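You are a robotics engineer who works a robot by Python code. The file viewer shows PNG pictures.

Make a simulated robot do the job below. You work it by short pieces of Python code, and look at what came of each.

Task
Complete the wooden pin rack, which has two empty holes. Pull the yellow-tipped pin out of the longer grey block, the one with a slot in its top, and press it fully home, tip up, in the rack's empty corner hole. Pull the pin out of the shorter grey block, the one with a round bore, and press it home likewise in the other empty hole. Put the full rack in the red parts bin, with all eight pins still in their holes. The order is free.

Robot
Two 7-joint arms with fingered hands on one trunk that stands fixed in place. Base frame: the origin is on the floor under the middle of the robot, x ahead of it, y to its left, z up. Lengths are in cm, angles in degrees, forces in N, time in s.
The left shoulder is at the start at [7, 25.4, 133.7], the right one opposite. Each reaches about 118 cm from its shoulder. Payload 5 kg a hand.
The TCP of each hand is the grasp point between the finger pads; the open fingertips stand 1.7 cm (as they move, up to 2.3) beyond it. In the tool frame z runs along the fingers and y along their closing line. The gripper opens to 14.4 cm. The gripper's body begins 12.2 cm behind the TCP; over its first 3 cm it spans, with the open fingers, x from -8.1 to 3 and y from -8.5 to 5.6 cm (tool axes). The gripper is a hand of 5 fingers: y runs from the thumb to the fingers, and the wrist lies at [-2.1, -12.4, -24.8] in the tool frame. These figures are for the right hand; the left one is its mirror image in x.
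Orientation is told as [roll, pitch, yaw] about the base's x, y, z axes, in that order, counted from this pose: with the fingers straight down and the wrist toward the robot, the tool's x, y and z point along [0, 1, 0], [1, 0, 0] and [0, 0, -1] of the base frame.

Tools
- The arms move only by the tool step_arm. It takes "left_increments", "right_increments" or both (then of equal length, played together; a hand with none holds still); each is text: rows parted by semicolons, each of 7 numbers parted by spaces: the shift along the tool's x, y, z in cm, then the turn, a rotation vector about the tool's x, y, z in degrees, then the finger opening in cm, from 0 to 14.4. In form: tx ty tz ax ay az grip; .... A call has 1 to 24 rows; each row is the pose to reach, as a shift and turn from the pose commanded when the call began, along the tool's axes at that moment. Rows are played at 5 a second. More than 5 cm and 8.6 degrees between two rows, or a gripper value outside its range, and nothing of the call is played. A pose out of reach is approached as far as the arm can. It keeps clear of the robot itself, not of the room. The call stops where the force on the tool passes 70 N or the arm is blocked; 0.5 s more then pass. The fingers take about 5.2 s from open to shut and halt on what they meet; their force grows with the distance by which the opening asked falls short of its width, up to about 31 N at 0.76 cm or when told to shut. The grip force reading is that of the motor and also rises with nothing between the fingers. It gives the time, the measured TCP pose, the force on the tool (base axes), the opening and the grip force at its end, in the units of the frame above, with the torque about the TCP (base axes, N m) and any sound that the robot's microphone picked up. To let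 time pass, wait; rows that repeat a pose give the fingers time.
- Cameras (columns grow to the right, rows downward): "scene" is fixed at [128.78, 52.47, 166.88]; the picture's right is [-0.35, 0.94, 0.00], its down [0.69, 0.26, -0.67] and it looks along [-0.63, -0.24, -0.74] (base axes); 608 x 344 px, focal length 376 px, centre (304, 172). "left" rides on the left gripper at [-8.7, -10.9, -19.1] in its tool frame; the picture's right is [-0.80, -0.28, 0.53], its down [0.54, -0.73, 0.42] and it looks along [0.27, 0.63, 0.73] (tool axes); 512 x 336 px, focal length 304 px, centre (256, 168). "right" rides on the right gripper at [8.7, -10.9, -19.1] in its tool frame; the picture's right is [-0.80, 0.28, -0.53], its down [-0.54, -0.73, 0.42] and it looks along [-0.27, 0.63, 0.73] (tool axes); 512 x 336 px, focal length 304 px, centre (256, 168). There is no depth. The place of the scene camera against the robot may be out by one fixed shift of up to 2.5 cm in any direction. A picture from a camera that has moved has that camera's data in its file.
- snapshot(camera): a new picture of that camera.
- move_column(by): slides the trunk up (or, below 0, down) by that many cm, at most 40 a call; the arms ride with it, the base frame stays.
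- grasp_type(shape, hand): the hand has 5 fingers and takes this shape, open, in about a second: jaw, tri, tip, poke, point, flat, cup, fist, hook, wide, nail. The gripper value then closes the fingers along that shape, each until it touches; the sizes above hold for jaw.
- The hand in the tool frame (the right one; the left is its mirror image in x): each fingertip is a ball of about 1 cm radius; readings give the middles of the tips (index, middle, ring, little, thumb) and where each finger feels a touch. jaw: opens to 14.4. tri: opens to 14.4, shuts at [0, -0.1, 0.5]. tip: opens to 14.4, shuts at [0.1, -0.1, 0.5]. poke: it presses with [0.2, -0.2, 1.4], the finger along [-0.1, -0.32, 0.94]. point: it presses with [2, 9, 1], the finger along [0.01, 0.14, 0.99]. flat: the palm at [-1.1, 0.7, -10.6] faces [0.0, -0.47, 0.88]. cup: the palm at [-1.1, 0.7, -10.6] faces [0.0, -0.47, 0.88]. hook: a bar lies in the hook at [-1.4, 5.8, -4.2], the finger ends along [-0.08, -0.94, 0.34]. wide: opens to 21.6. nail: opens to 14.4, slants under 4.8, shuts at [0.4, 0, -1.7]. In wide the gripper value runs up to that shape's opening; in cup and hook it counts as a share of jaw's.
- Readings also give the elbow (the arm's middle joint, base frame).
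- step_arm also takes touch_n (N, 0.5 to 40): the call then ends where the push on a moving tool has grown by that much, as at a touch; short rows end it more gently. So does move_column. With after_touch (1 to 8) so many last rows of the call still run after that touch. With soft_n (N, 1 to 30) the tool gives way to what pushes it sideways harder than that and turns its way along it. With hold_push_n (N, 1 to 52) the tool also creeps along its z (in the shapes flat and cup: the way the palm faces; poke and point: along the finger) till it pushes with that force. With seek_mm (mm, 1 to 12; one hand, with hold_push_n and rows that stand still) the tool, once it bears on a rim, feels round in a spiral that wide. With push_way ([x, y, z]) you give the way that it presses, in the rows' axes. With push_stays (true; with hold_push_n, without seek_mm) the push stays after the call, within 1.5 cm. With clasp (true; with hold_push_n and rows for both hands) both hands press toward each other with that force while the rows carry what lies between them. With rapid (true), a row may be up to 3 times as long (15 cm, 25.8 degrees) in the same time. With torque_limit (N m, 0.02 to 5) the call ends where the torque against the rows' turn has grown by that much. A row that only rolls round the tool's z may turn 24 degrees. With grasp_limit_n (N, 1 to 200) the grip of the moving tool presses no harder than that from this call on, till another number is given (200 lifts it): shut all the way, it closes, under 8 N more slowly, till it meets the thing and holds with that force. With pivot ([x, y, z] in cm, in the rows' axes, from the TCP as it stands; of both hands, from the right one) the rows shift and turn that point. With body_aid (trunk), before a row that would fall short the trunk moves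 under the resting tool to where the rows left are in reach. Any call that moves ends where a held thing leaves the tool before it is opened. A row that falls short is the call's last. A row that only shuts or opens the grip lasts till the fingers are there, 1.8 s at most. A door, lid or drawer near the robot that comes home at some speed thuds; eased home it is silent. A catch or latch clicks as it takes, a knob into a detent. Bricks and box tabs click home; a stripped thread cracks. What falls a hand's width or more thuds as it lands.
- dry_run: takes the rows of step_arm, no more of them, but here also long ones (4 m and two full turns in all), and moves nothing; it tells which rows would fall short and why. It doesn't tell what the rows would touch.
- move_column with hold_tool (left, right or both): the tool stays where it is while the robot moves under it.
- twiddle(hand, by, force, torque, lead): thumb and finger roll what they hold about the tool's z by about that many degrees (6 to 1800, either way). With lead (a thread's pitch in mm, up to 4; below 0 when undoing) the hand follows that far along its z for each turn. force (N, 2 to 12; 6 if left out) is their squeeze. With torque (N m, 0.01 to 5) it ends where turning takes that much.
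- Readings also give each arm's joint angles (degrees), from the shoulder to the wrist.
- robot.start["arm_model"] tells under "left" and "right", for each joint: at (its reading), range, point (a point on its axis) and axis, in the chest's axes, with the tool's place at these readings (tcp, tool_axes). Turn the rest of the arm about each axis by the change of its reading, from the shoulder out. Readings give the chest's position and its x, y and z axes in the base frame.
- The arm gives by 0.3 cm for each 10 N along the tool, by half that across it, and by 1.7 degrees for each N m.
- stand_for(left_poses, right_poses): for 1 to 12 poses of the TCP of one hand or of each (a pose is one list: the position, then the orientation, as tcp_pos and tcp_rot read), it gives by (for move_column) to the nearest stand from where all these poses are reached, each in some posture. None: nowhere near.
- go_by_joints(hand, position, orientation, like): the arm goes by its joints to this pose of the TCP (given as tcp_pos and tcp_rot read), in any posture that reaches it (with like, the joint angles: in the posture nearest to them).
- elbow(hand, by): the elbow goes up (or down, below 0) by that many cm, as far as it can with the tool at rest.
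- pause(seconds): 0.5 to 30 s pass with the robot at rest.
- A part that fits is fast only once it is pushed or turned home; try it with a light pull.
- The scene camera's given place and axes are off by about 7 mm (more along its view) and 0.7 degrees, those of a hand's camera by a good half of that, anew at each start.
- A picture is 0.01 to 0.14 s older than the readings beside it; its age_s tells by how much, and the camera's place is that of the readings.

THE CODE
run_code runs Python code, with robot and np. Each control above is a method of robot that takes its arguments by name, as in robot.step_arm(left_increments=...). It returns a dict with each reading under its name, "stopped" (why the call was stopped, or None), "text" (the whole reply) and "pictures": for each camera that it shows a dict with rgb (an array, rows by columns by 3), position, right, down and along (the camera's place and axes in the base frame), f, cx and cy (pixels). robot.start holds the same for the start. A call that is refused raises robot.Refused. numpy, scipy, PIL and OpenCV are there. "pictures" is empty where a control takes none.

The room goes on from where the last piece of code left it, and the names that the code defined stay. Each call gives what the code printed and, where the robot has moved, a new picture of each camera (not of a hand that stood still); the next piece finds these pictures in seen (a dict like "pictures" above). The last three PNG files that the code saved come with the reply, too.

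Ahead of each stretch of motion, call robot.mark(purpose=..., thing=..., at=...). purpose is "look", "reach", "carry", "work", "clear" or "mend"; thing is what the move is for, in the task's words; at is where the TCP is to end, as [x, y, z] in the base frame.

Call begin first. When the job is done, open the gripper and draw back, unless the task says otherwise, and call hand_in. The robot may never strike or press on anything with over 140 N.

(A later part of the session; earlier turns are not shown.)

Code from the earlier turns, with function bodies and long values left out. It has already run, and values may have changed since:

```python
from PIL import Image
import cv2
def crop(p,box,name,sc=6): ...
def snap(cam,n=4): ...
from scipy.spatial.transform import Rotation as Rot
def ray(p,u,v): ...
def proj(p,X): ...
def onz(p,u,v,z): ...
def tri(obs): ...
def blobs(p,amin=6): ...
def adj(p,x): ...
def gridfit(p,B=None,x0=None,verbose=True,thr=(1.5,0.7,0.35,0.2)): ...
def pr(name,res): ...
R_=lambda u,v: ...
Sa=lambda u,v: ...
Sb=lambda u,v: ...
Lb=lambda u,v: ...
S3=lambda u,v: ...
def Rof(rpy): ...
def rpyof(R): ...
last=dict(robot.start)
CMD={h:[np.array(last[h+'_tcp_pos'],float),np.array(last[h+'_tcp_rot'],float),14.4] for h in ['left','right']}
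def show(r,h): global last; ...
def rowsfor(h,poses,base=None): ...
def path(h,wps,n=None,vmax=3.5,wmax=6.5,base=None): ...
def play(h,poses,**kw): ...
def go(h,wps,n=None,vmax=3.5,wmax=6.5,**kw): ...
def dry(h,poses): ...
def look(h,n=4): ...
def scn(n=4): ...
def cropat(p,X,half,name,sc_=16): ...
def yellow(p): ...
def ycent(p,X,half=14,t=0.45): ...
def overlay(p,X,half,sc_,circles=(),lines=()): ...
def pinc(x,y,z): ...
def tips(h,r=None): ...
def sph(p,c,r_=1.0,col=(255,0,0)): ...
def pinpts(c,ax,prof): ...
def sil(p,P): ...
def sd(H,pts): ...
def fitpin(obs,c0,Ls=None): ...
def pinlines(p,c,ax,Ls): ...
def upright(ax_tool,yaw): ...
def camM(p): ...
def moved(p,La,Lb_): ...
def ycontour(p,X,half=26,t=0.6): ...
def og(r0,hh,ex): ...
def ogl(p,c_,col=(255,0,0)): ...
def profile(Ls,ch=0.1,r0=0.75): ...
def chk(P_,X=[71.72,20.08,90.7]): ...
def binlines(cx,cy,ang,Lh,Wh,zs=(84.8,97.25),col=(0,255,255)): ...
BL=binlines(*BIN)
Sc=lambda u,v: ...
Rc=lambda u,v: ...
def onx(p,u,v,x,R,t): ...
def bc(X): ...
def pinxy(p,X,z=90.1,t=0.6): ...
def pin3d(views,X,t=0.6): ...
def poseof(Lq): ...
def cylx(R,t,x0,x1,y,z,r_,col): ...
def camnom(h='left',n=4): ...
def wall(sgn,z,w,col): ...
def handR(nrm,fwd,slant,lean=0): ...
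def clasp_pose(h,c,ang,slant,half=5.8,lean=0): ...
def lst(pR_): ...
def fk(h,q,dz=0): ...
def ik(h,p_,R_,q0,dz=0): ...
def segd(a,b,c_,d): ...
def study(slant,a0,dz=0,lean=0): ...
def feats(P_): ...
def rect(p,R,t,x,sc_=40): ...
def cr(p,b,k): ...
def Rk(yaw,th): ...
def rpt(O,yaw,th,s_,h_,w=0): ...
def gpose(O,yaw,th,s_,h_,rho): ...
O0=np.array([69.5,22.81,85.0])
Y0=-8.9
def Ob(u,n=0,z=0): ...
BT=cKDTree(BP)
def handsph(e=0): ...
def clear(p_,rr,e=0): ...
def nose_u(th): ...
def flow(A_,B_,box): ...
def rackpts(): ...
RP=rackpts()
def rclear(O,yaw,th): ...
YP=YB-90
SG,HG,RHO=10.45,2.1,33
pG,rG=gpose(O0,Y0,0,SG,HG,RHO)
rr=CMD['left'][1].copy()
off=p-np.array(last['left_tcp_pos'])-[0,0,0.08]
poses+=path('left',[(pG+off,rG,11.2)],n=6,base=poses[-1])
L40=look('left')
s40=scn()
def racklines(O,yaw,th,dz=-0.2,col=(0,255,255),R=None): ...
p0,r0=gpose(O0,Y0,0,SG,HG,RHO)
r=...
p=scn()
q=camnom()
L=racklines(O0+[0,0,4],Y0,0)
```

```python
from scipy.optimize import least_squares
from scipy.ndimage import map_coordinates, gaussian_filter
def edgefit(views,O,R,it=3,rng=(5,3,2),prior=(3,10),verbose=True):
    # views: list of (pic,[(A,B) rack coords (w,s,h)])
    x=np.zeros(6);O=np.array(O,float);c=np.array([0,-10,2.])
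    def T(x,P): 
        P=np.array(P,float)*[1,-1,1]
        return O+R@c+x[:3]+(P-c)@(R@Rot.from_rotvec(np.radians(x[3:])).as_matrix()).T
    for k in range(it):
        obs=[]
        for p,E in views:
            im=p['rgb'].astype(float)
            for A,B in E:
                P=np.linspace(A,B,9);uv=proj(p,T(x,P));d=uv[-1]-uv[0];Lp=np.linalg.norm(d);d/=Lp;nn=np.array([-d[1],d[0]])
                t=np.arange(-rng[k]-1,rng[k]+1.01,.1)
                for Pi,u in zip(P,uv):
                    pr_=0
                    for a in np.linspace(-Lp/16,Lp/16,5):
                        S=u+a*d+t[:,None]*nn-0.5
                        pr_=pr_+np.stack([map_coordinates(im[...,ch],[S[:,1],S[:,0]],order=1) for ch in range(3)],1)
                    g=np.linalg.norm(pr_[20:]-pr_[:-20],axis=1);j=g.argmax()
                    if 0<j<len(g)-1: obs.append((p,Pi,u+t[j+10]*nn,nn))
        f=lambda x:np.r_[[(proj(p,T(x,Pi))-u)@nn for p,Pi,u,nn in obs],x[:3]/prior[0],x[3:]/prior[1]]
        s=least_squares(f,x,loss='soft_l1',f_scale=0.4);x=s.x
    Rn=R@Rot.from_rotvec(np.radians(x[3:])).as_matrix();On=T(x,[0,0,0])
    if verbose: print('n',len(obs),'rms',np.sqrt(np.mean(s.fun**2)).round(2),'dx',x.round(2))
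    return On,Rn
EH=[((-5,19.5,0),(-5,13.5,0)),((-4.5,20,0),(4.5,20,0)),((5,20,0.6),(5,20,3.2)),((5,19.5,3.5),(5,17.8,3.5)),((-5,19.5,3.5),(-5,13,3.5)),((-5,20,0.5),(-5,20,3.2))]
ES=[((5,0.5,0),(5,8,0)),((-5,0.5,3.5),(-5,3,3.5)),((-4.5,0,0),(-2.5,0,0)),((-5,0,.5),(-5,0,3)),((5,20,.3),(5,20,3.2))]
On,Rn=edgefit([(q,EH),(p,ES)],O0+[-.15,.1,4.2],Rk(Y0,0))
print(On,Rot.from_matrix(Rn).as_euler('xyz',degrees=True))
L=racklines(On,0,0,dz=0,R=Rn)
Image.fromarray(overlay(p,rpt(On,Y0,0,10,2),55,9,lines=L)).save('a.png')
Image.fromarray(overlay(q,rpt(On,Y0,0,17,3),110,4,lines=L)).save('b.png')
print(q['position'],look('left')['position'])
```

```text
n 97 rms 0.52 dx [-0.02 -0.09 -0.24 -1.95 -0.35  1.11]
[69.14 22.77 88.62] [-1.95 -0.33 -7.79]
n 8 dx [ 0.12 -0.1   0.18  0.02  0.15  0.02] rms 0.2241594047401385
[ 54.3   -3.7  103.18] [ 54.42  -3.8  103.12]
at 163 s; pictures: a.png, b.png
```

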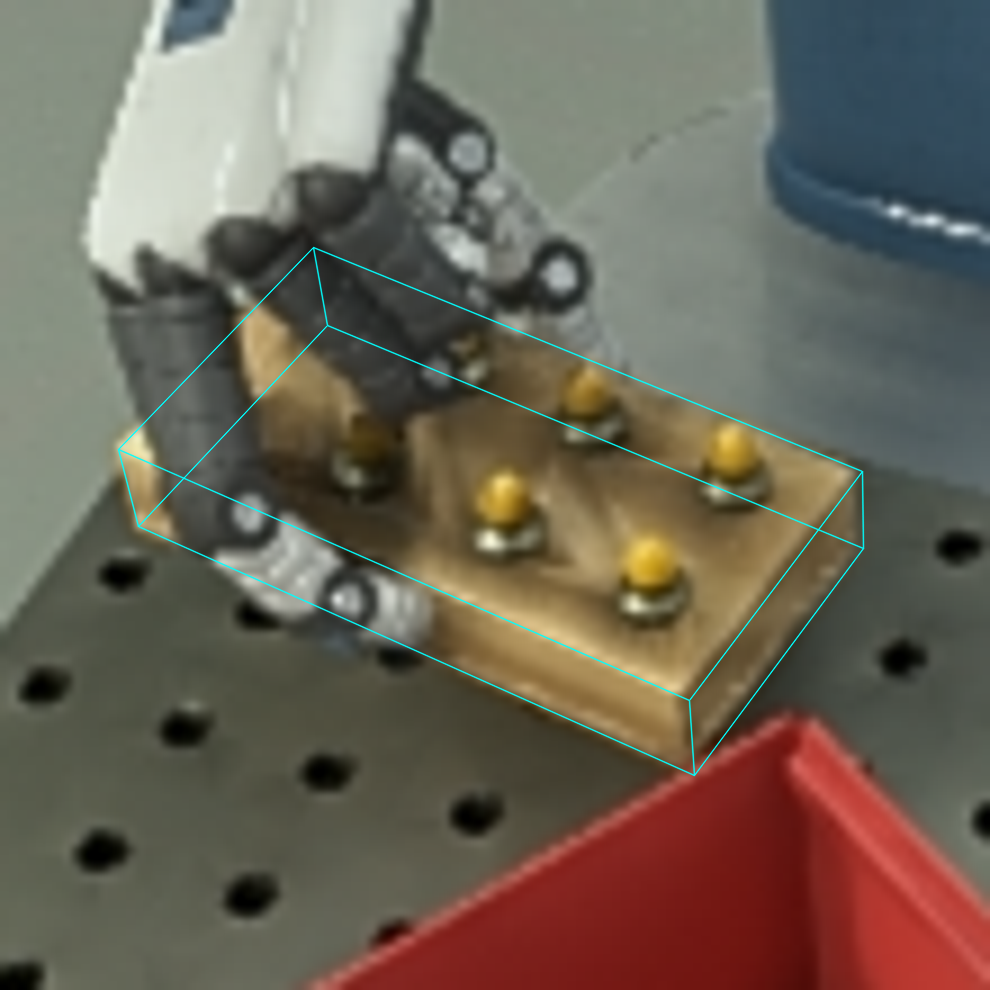

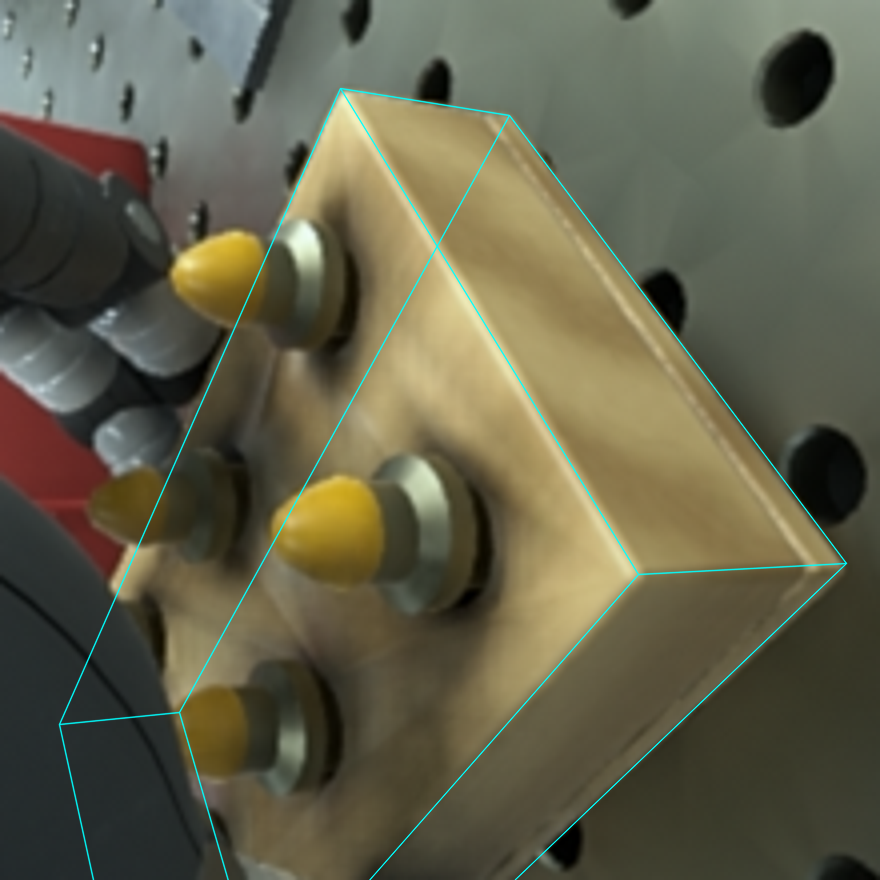

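```python
def setRT(On,Rn):
    global RT
    Rt=Rof(last['left_tcp_rot']);RT=(Rt.T@(On+[0,0,0.2]-np.array(last['left_tcp_pos'])),Rt.T@Rn)
    print('RT',RT[0],'grip centre in rack (w,s,h)',(RT[1].T@(np.array([0,-0.03,0.52])-RT[0]))*[1,-1,1])
def tpose(O,yaw,th):
    Rt=Rk(yaw,th)@RT[1].T
    return np.array(O)-Rt@RT[0],np.array(rpyof(Rt))
def rackof(p_,rr):
    Rt=Rof(rr);return np.array(p_)+Rt@RT[0],Rt@RT[1]
def rc(p_,rr):
    O,R=rackof(p_,rr);X=RP@R.T+O
    return round(float(BT.query(X)[0].min()),2)
q=look('left');On,Rn=edgefit([(q,EH),(p,ES)],On,Rn);print(On,Rot.from_matrix(Rn).as_euler('xyz',degrees=True));setRT(On,Rn)
W=[(np.array([70.2,22.2,96.0]),-9,3),(np.array([76,22,101.5]),-16,10),(np.array([86,25,101.5]),-28,28),(Ob(0.5,1.3,11),YP,47),(Ob(0.5,1.5,3.5),YP,54)]
PP=path('left',[(*tpose(*w),0) for w in W],n=24)
prev=CMD['left']
for a in PP:
    O,R=rackof(a[0],a[1])
    print(a[0].round(1),a[1].round(1),'step',np.linalg.norm(a[0]-prev[0]).round(1),'nose',bc(O).round(1),'rack',rc(a[0],a[1]),'hand',min(clear(a[0],a[1]).values()));prev=a
dry('left',PP)
```

```text
n 8 dx [ 0.12 -0.08  0.19 -0.02  0.16  0.02] rms 0.21651990237248578
n 97 rms 0.49 dx [ 0.05 -0.09 -0.01  0.42  0.27  0.08]
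[69.17 22.71 88.68] [-1.54 -0.06 -7.71]
RT [ 7.15 -0.29  8.17] grip centre in rack (w,s,h) [ 0.07 10.24  2.16]
[67.9 12.2 91.8] [33.   0.  -8.9] step 0.2 nose [-16.  -15.7  88.8] rack 6.12 hand 13.18
[67.9 12.1 92.4] [33.   0.  -8.9] step 0.7 nose [-15.9 -15.7  89.5] rack 6.12 hand 13.19
[67.9 12.1 93.5] [32.9  0.  -9. ] step 1.1 nose [-15.8 -15.7  90.6] rack 6.11 hand 13.19
[68.1 12.  95. ] [32.8  0.  -9.2] step 1.5 nose [-15.7 -15.7  92. ] rack 6.05 hand 13.14
[68.3 11.9 96.9] [32.5  0.  -9.5] step 1.9 nose [-15.4 -15.6  93.8] rack 5.9 hand 13.02
[68.6 11.9 99. ] [ 32.1   0.  -10.1] step 2.2 nose [-14.9 -15.4  95.9] rack 5.94 hand 12.98
[ 69.5  12.  101.4] [ 30.9   0.  -11.4] step 2.5 nose [-14.  -14.9  98. ] rack 5.48 hand 13.07
[ 71.   12.1 103.7] [ 28.7  -0.  -13.7] step 2.8 nose [-12.4 -13.9 100. ] rack 5.29 hand 13.19
[ 72.8  12.3 105.5] [ 26.   -0.1 -16.3] step 2.5 nose [-10.5 -12.8 101.3] rack 5.36 hand 13.27
[ 74.5  12.7 106.5] [ 23.1  -0.1 -18.7] step 2.0 nose [ -8.8 -11.6 101.8] rack 5.17 hand 13.02
[ 76.4  13.7 107.4] [ 19.5  -0.2 -21.6] step 2.3 nose [ -7.2 -10.  102.1] rack 4.82 hand 12.42
[ 78.4  15.  108.1] [ 15.5  -0.3 -24.5] step 2.5 nose [ -5.7  -8.1 102.1] rack 4.67 hand 11.68
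[ 80.4  16.5 108.6] [ 11.2  -0.4 -27.1] step 2.5 nose [ -4.3  -6.2 101.9] rack 4.51 hand 10.97
[ 82.3  17.8 108.7] [  6.9  -0.4 -29. ] step 2.3 nose [ -3.1  -4.5 101.5] rack 4.65 hand 10.33
[ 84.3  19.2 108.5] [  2.4  -0.5 -30.6] step 2.5 nose [ -2.   -2.8 100.6] rack 4.91 hand 9.58
[ 86.4  20.8 107.9] [ -2.6  -0.6 -32. ] step 2.7 nose [-0.8 -1.  99.4] rack 5.24 hand 8.85
[ 88.2  22.2 107.1] [ -7.4  -0.7 -33. ] step 2.5 nose [ 0.   0.4 98. ] rack 5.39 hand 8.13
[ 89.3  23.3 106. ] [-11.4  -0.7 -33.5] step 1.8 nose [ 0.5  1.2 96.6] rack 3.75 hand 7.42
[ 89.7  23.8 104.6] [-14.2  -0.8 -33.6] step 1.5 nose [ 0.5  1.5 95. ] rack 3.06 hand 6.33
[ 90.   24.2 102.9] [-16.2  -0.8 -33.5] step 1.8 nose [ 0.5  1.6 93. ] rack 2.04 hand 4.91
[ 90.1  24.4 101.2] [-17.5  -0.8 -33.5] step 1.7 nose [ 0.5  1.6 91.3] rack 1.47 hand 3.69
[90.2 24.5 99.9] [-18.4  -0.8 -33.5] step 1.3 nose [ 0.5  1.6 89.9] rack 1.37 hand 2.89
[90.2 24.6 99.2] [-18.8  -0.8 -33.5] step 0.8 nose [ 0.5  1.5 89.1] rack 1.34 hand 2.51
[90.2 24.6 98.9] [-19.   -0.8 -33.5] step 0.3 nose [ 0.5  1.5 88.9] rack 1.34 hand 2.4
every row is in reach
left fingertips at the last pose, as now bent (base frame): [[93.9, 20.4, 99.1], [95.2, 22.3, 98.3], [92.9, 30.2, 106.9], [93.8, 31.8, 107.0], [84.9, 27.6, 98.7]]
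at 163 s; pictures: scene
```

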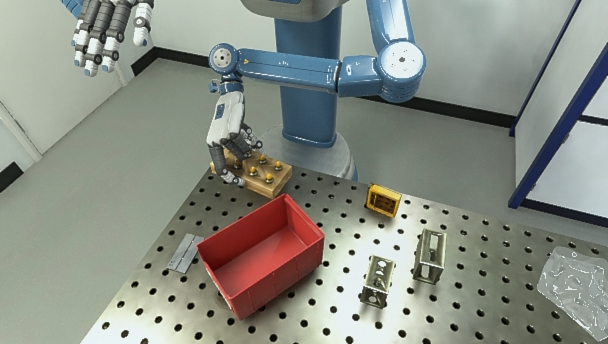

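```python
CMD['left'][0]=np.array(last['left_tcp_pos'],float);CMD['left'][1]=np.array(last['left_tcp_rot'],float)
PP=path('left',[(*tpose(*w),0) for w in W],n=24)
robot.mark(purpose='carry',thing='full pin rack',at=[float(x) for x in PP[-1][0]])
r=play('left',PP);print(PP[-1])
def view(O,R,q=None,half=60):
    global p
    p=scn();q=q or camnom()
    L=racklines(O,0,0,dz=0,R=R);BL2=[(a,(255,255,0)) for a,b in BL]
    Image.fromarray(overlay(p,O+R@[0,-9,2],half,8,lines=L+BL2)).save('a.png')
    im=np.array(Image.fromarray(q['rgb'].astype('uint8')).resize((1280,840),Image.BICUBIC))
    for P,col in L+BL2:
        cv2.polylines(im,[np.round(proj(q,np.array(P))*2.5).astype(np.int32)],False,col,1,cv2.LINE_AA)
    Image.fromarray(im).save('b.png');return q
O,R=rackof(r['left_tcp_pos'],r['left_tcp_rot']);print(bc(O),Rot.from_matrix(R).as_euler('xyz',degrees=True))
q=view(O-[0,0,.2],R)
```

```text
t 169.1 stopped None
   left_tcp_pos [90.03, 24.39, 98.85]
   left_tcp_rot [-19.0, -0.7, -33.5]
   left_wrist_force [0.2, -0.7, -10.7]
   left_ft_torque [-0.06, 0.02, 0.0]
   left_gripper_width 9.21
   left_gripper_force 30.8
   left_shape tri
   left_fingertips [[-1.22, 5.57, 0.55], [1.26, 5.53, 0.61], [3.56, -0.54, -9.29], [5.19, -0.76, -9.95], [-0.05, -5.84, 0.43]]
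   left_touch [[-1.17, 4.9, 0.6], [1.21, 4.91, 0.61], None, None, [-0.1, -5.16, 0.46]]
   left_joint angles [62.7, 37.4, -53.3, 66.3, 88.4, -64.3, -11.6]
   left_elbow [42.36, 51.83, 117.65]
(array([90.17, 24.56, 98.9 ]), array([-18.96,  -0.82, -33.46]), 0)
[ 0.45  1.27 88.8 ] [-54.04   0.13 -32.79]
at 169 s; pictures: scene, left, a.png, b.png
```

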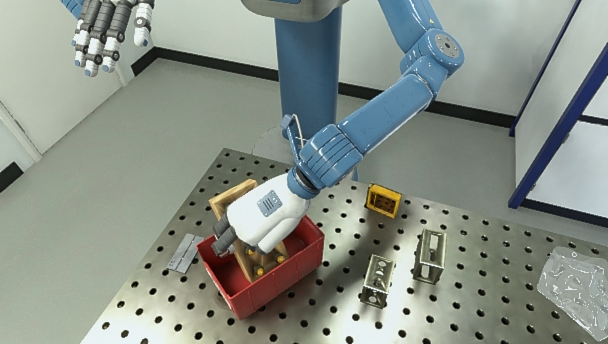

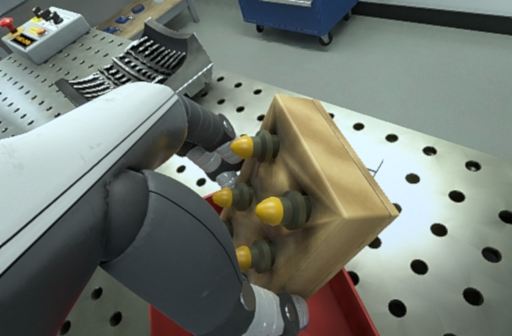

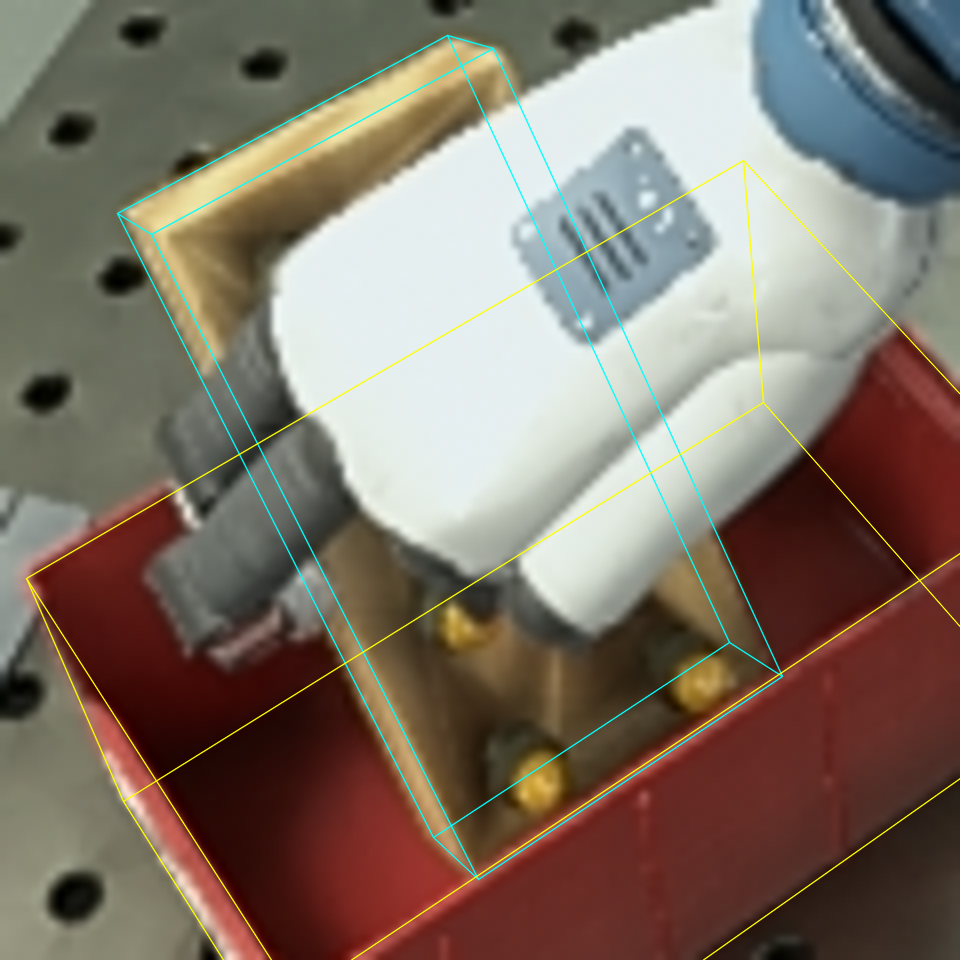

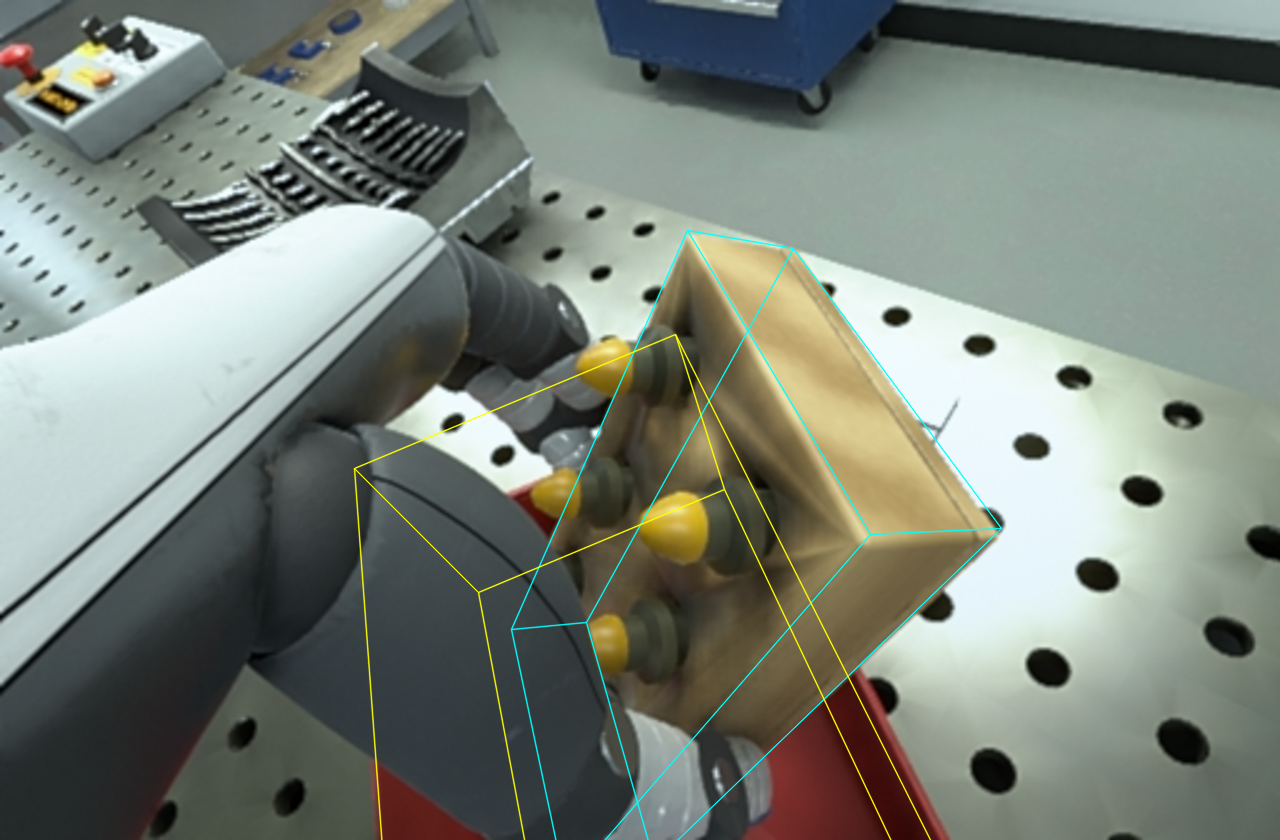

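```python
q=look('left');p=scn()
ES2=[((-4.5,20,0),(4.5,20,0)),((5,19.5,0),(5,16.5,0)),((5,1,0),(5,7,0))]
On,Rn=edgefit([(q,EH),(p,ES2)],O-[0,0,.2],R);print(bc(On),Rot.from_matrix(Rn).as_euler('xyz',degrees=True));setRT(On,Rn)
for th in (55,56,57,58):
    a=tpose(Ob(0.5,-7.18+12.05/np.tan(np.radians(th))+0.15),YP,th)
    print(th,a,clear(*a),clear(*a,e=1),rc(*a))
q=view(On,Rn,q)
```

```text
n 22 dx [-0.01  0.03  0.24  0.13  0.01  0.16] rms 0.19091734422272863
n 75 rms 0.65 dx [-0.01 -0.01 -0.07 -1.19  1.35 -1.03]
[ 0.58  1.06 88.44] [-55.23   0.06 -34.49]
RT [ 7.   -0.16  8.39] grip centre in rack (w,s,h) [ 0.07 10.3   2.21]
55 (array([90.22, 24.64, 95.54]), array([-18.77,  -0.77, -31.76])) {'index': 2.28, 'middle': 4.58, 'thumb': 3.19, 'ring': 2.77, 'little': 1.18} {'index': 2.3, 'middle': 4.05, 'thumb': 3.17, 'ring': 2.77, 'little': 1.18} 0.11
56 (array([90.14, 24.53, 95.61]), array([-19.77,  -0.75, -31.75])) {'index': 2.16, 'middle': 4.44, 'thumb': 3.05, 'ring': 2.82, 'little': 1.14} {'index': 2.17, 'middle': 4.08, 'thumb': 3.03, 'ring': 2.82, 'little': 1.14} 0.12
57 (array([90.08, 24.42, 95.67]), array([-20.77,  -0.73, -31.74])) {'index': 2.04, 'middle': 4.3, 'thumb': 2.92, 'ring': 2.85, 'little': 1.1} {'index': 2.05, 'middle': 4.11, 'thumb': 2.91, 'ring': 2.85, 'little': 1.1} 0.14
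58 (array([90.02, 24.33, 95.74]), array([-21.77,  -0.71, -31.73])) {'index': 1.92, 'middle': 4.17, 'thumb': 2.8, 'ring': 2.88, 'little': 1.05} {'index': 1.94, 'middle': 4.14, 'thumb': 2.79, 'ring': 2.88, 'little': 1.05} 0.13
at 169 s; pictures: a.png, b.png
```

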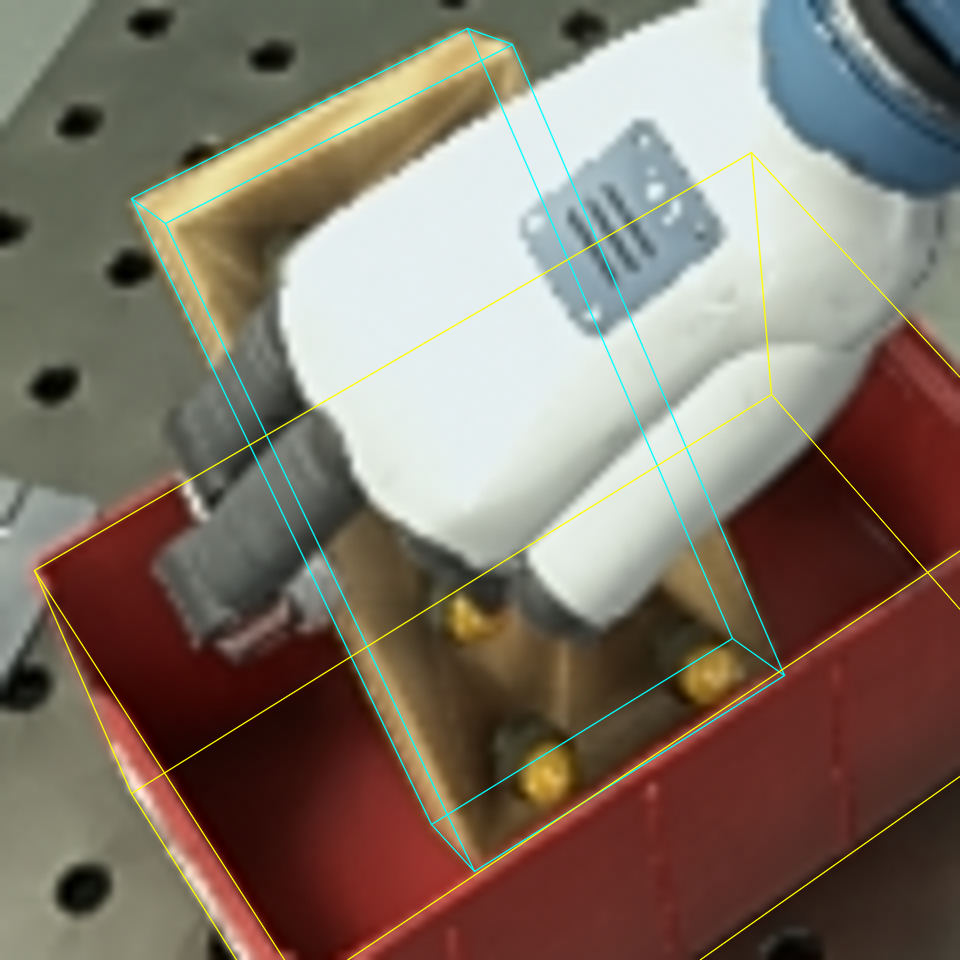

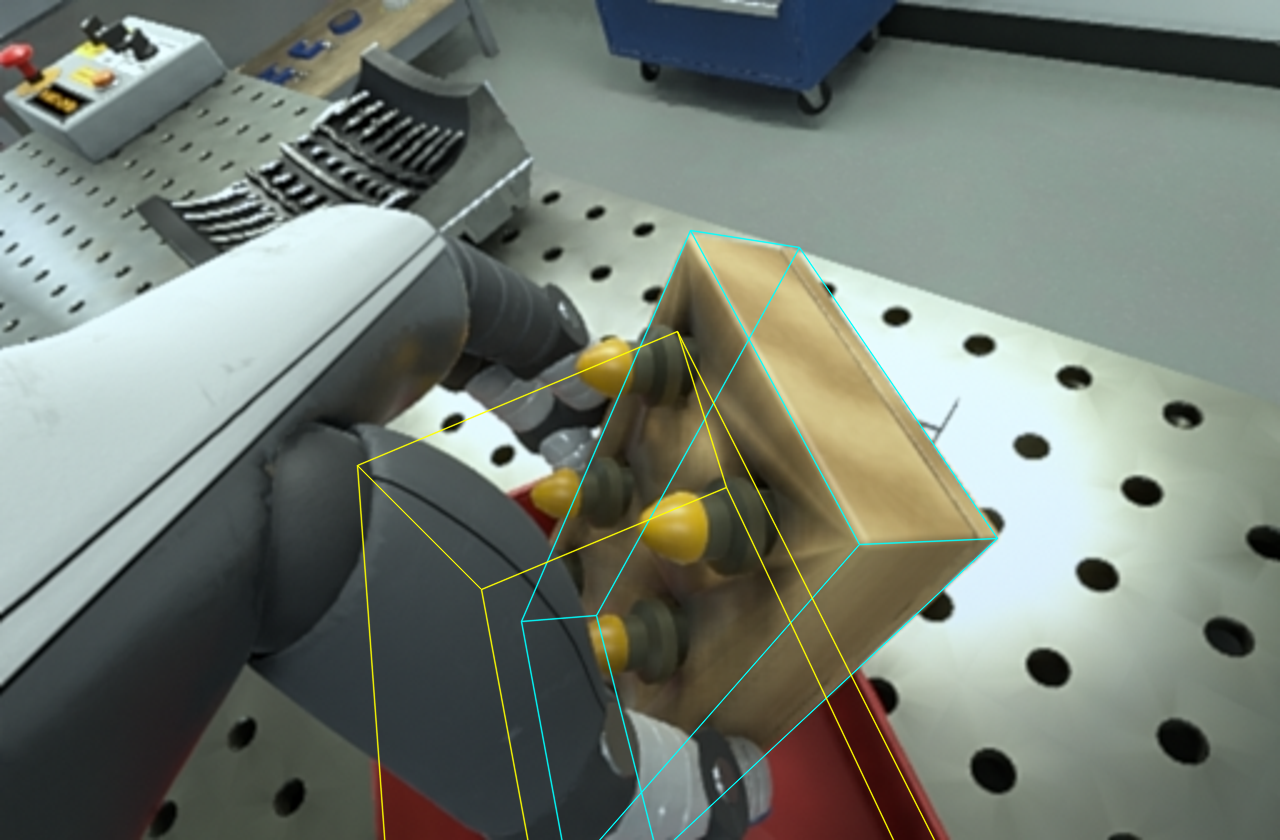

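```python
th=56;n0=-7.18+12.05/np.tan(np.radians(th))
a1=tpose(Ob(0.5,n0+0.2,0.7),YP-0.5,th);a2=tpose(Ob(0.5,n0+0.15,-0.45),YP-0.5,th)
PP=path('left',[(*a1,0)],n=6)[:-1]+[(a1[0]+(a2[0]-a1[0])*k/6,a1[1],0) for k in range(0,7)]
robot.mark(purpose='carry',thing='full pin rack',at=[float(x) for x in tpose(Ob(0.5,n0+0.15,0),YP,th)[0]])
r=play('left',PP,touch_n=7)
O,R=rackof(r['left_tcp_pos'],r['left_tcp_rot']);print(bc(O),Rot.from_matrix(R).as_euler('xyz',degrees=True))
q=look('left');p=scn()
On,Rn=edgefit([(q,EH),(p,ES2)],O-[0,0,.2],R);print(bc(On),Rot.from_matrix(Rn).as_euler('xyz',degrees=True))
q=view(On,Rn,q)
```

```text
t 172.3 stopped stopped in row 12 (left hand): the force on the tool changed by as much as was asked; the commanded pose now lies on the row's line, as far along as the tool got
   left_tcp_pos [90.01, 24.48, 95.71]
   left_tcp_rot [-20.0, -0.7, -32.1]
   left_wrist_force [0.4, -0.1, -8.1]
   left_ft_torque [0.03, 0.12, -0.02]
   left_gripper_width 9.21
   left_gripper_force 30.7
   left_shape tri
   left_fingertips [[-1.22, 5.57, 0.55], [1.26, 5.53, 0.61], [3.56, -0.54, -9.29], [5.19, -0.76, -9.95], [0.02, -5.86, 0.31]]
   left_touch [[-1.25, 4.93, 0.54], [1.22, 4.88, 0.59], None, None, [0.03, -5.13, 0.37]]
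   left_joint angles [60.4, 36.8, -52.7, 65.0, 88.0, -62.3, -12.1]
   left_elbow [41.99, 51.02, 116.49]
[ 0.43  0.95 85.43] [-56.23   0.05 -33.1 ]
n 22 dx [0.04 0.08 0.24 0.09 0.02 0.02] rms 0.1338275786426794
n 68 rms 0.49 dx [ 0.01  0.06 -0.1   0.42  0.34  0.11]
[ 0.37  1.07 85.16] [-55.82   0.33 -33.33]
at 172 s; pictures: scene, left, a.png, b.png
```

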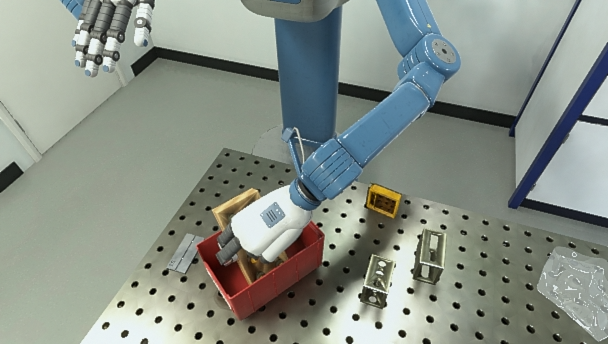

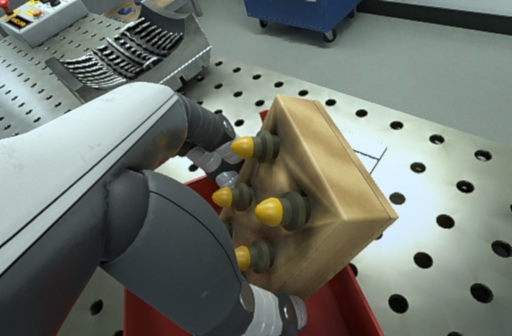

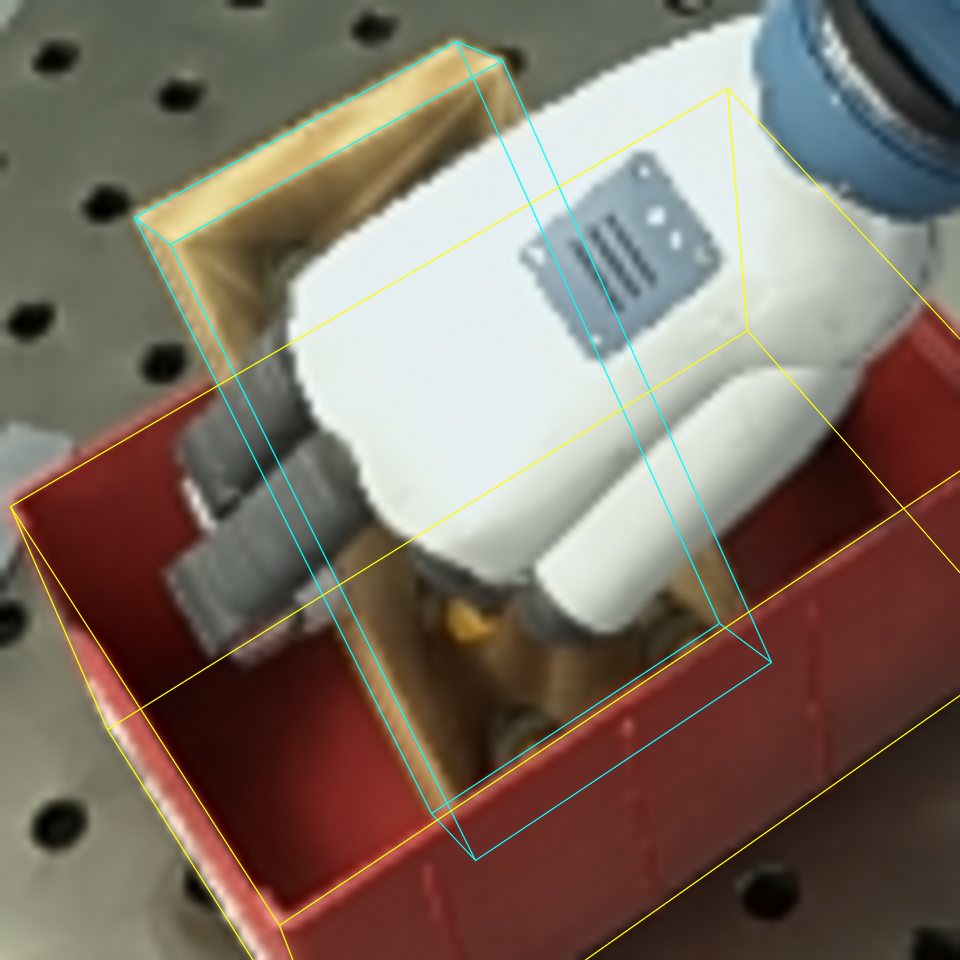

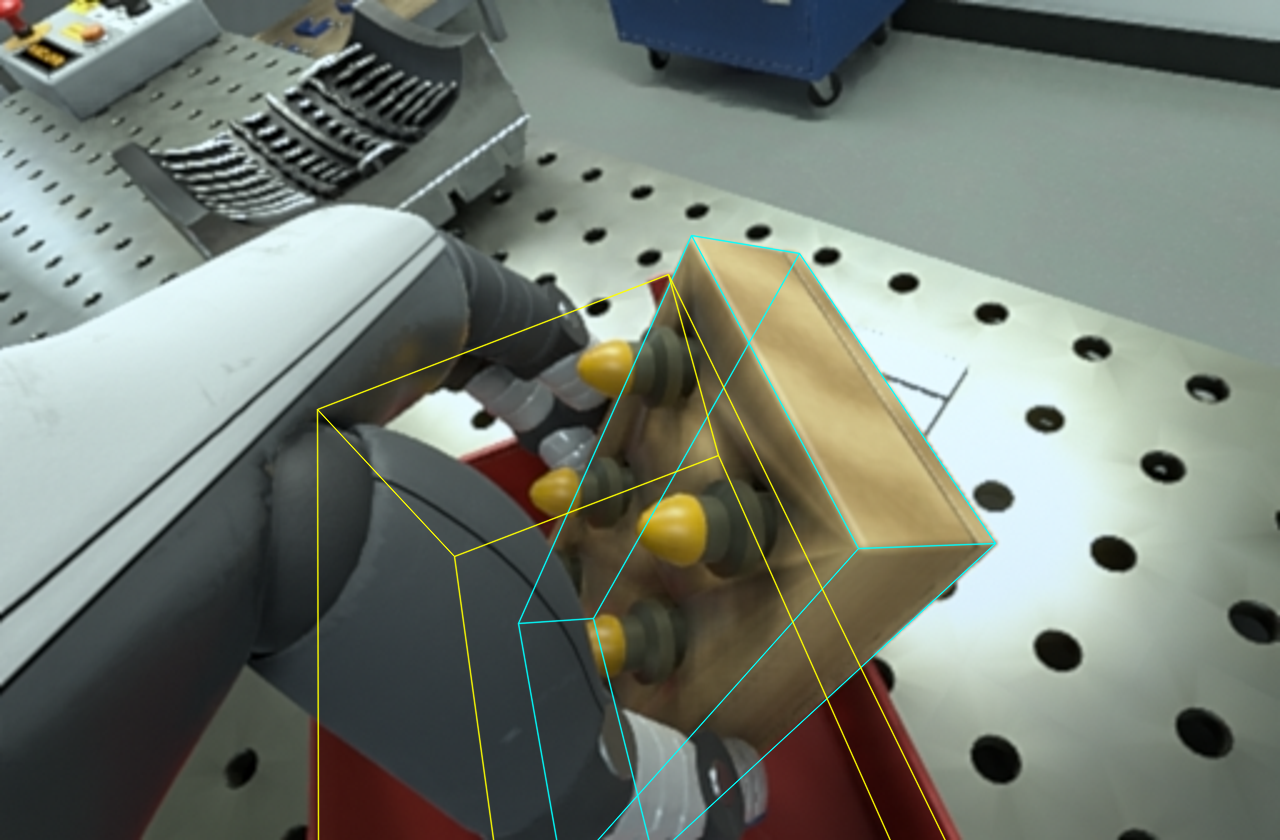

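```python
c=CMD['left']
robot.mark(purpose='clear',thing='full pin rack',at=[float(x) for x in c[0]+[0,0,-0.15]])
r=play('left',[(c[0]+[0,0,-0.15],c[1],0),(c[0]+[0,0,-0.15],c[1],11.2)])
q=look('left');p=scn()
On,Rn=edgefit([(q,EH),(p,ES2)],On,Rn);print(bc(On),Rot.from_matrix(Rn).as_euler('xyz',degrees=True))
q=view(On,Rn,q)
```

```text
t 174.2 stopped None
   left_tcp_pos [89.88, 24.39, 95.41]
   left_tcp_rot [-19.9, -1.0, -32.0]
   left_wrist_force [-0.1, 0.0, 0.6]
   left_ft_torque [-0.03, 0.03, 0.0]
   left_gripper_width 11.23
   left_gripper_force 0.0
   left_shape tri
   left_fingertips [[-1.22, 6.6, 0.56], [1.13, 6.61, 0.57], [3.49, -1.01, -7.89], [5.14, -1.11, -8.9], [0.09, -6.7, 0.4]]
   left_joint angles [60.1, 36.7, -52.6, 64.9, 88.0, -61.9, -12.3]
   left_elbow [41.88, 50.95, 116.26]
n 23 dx [ 0.07  0.15  0.08  0.16 -0.05  0.02] rms 0.15135958764229818
n 77 rms 0.47 dx [ 0.01 -0.11 -0.12 -0.54  0.31  0.41]
[ 0.35  0.9  85.  ] [-56.36   0.84 -33.36]
at 174 s; pictures: scene, left, a.png, b.png
```

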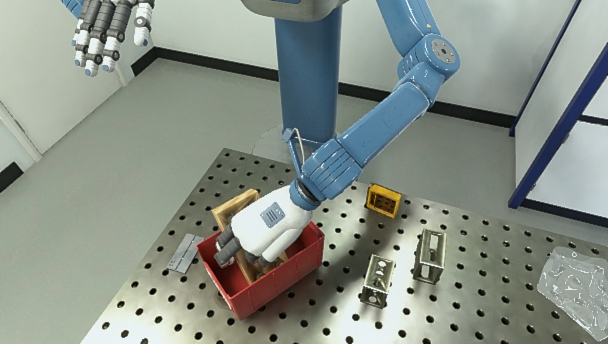

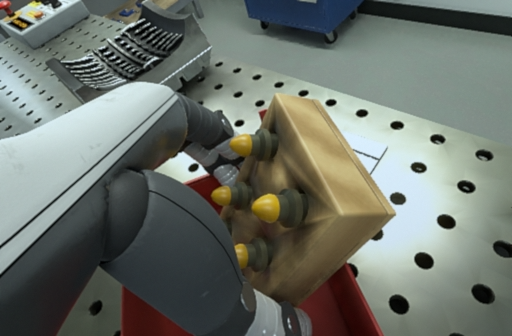

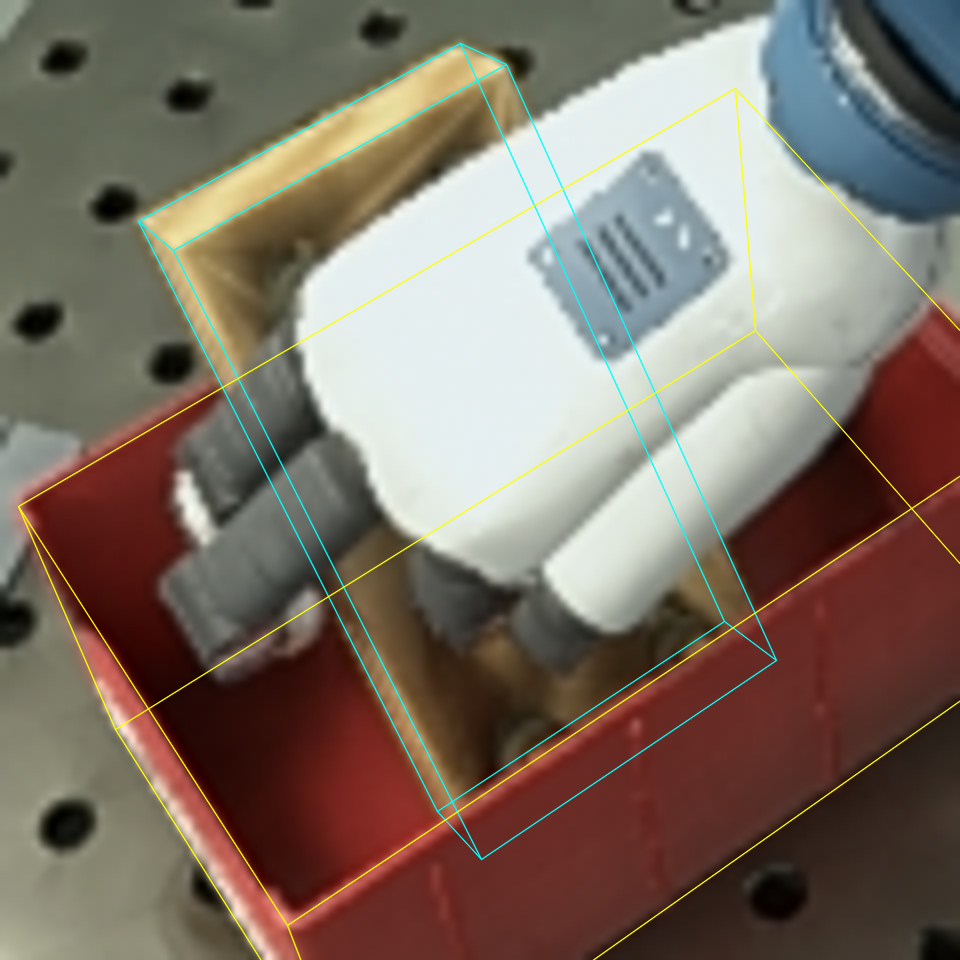

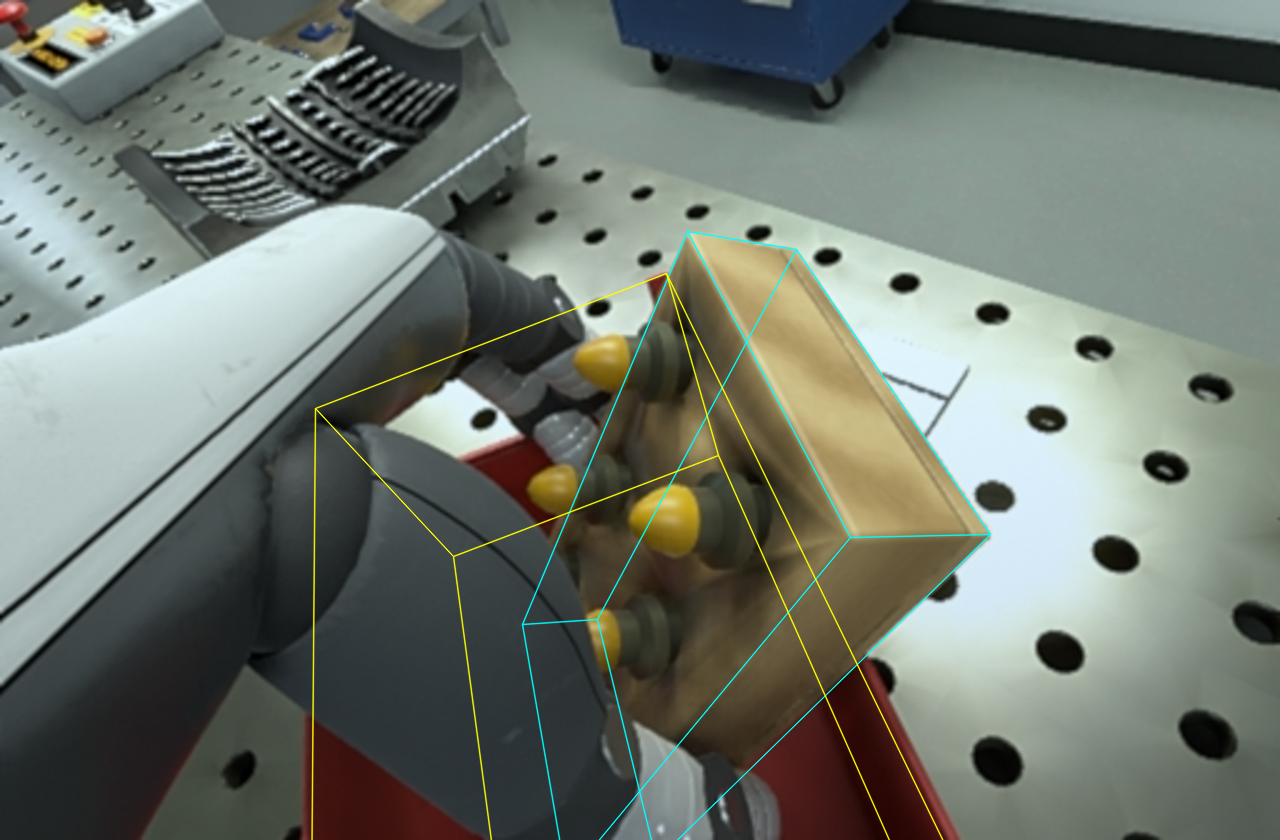

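```python
CMD['left'][0]=np.array(last['left_tcp_pos'],float);CMD['left'][1]=np.array(last['left_tcp_rot'],float)
OL=Ob(0.42,0.85,-0.05);TL=56.3
W=[(*gpose(OL,YP,TL,12.5,3.3,31),11.2),(*gpose(OL,YP,TL,15.5,3.2,25),11.2),(*gpose(OL,YP,TL,17.8,2,20),11.2)]
PP=path('left',W,n=10)
for a in PP: print(a[0].round(1),a[1].round(1),clear(a[0],a[1],1))
robot.mark(purpose='reach',thing='full pin rack',at=[float(x) for x in PP[-1][0]])
r=play('left',PP)
q=look('left');p=scn()
q=view(On,Rn,q)
print(((tips('left')-On-[0,0,.2])@Rn)*[1,-1,1])
```

```text
[89.9 24.4 95.6] [-20.3  -0.9 -32.1] {'index': 1.88, 'middle': 4.15, 'thumb': 2.81, 'ring': 3.02, 'little': 1.22}
[89.9 24.4 96.3] [-21.6  -0.5 -32.3] {'index': 1.85, 'middle': 4.1, 'thumb': 2.84, 'ring': 3.2, 'little': 1.55}
[89.8 24.3 97.3] [-23.7  -0.1 -32.7] {'index': 1.76, 'middle': 3.97, 'thumb': 2.81, 'ring': 3.61, 'little': 2.14}
[89.7 24.2 98.2] [-25.8   0.  -32.8] {'index': 1.73, 'middle': 3.81, 'thumb': 2.71, 'ring': 4.1, 'little': 2.73}
[89.5 23.8 99.2] [-28.    0.  -32.8] {'index': 1.76, 'middle': 3.33, 'thumb': 2.45, 'ring': 4.88, 'little': 3.45}
[ 89.1  23.1 100.1] [-30.2   0.  -32.8] {'index': 2.01, 'middle': 2.77, 'thumb': 2.26, 'ring': 5.77, 'little': 4.19}
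[ 88.6  22.4 100.7] [-32.4   0.  -32.8] {'index': 2.45, 'middle': 2.37, 'thumb': 2.27, 'ring': 6.58, 'little': 4.83}
[ 88.1  21.6 101.3] [-34.6   0.  -32.8] {'index': 3.0, 'middle': 2.08, 'thumb': 2.44, 'ring': 7.44, 'little': 5.51}
[ 87.8  21.1 101.6] [-35.9   0.  -32.8] {'index': 3.35, 'middle': 2.01, 'thumb': 2.64, 'ring': 7.95, 'little': 5.95}
[ 87.6  20.9 101.6] [-36.3   0.  -32.8] {'index': 3.48, 'middle': 2.01, 'thumb': 2.72, 'ring': 7.8, 'little': 6.1}
t 176.5 stopped None
   left_tcp_pos [87.74, 21.11, 101.75]
   left_tcp_rot [-36.2, 0.0, -32.9]
   left_wrist_force [0.2, -0.7, 0.6]
   left_ft_torque [-0.01, 0.0, -0.01]
   left_gripper_width 11.23
   left_gripper_force 0.1
   left_shape tri
   left_fingertips [[-1.22, 6.6, 0.56], [1.13, 6.61, 0.57], [3.49, -1.01, -7.89], [5.21, -1.2, -8.79], [0.09, -6.7, 0.4]]
   left_joint angles [60.9, 34.5, -47.0, 61.3, 98.8, -70.8, -9.6]
   left_elbow [43.12, 50.11, 116.35]
n 17 dx [ 0.17  0.14  0.14  0.13  0.13 -0.01] rms 0.15738648707658665
[[ 6.51 19.06  1.88]
 [ 6.53 16.85  2.68]
 [-1.23 17.49 11.33]
 [-1.43 16.18 12.76]
 [-6.79 17.78  2.29]]
at 177 s; pictures: scene, left, a.png, b.png
```

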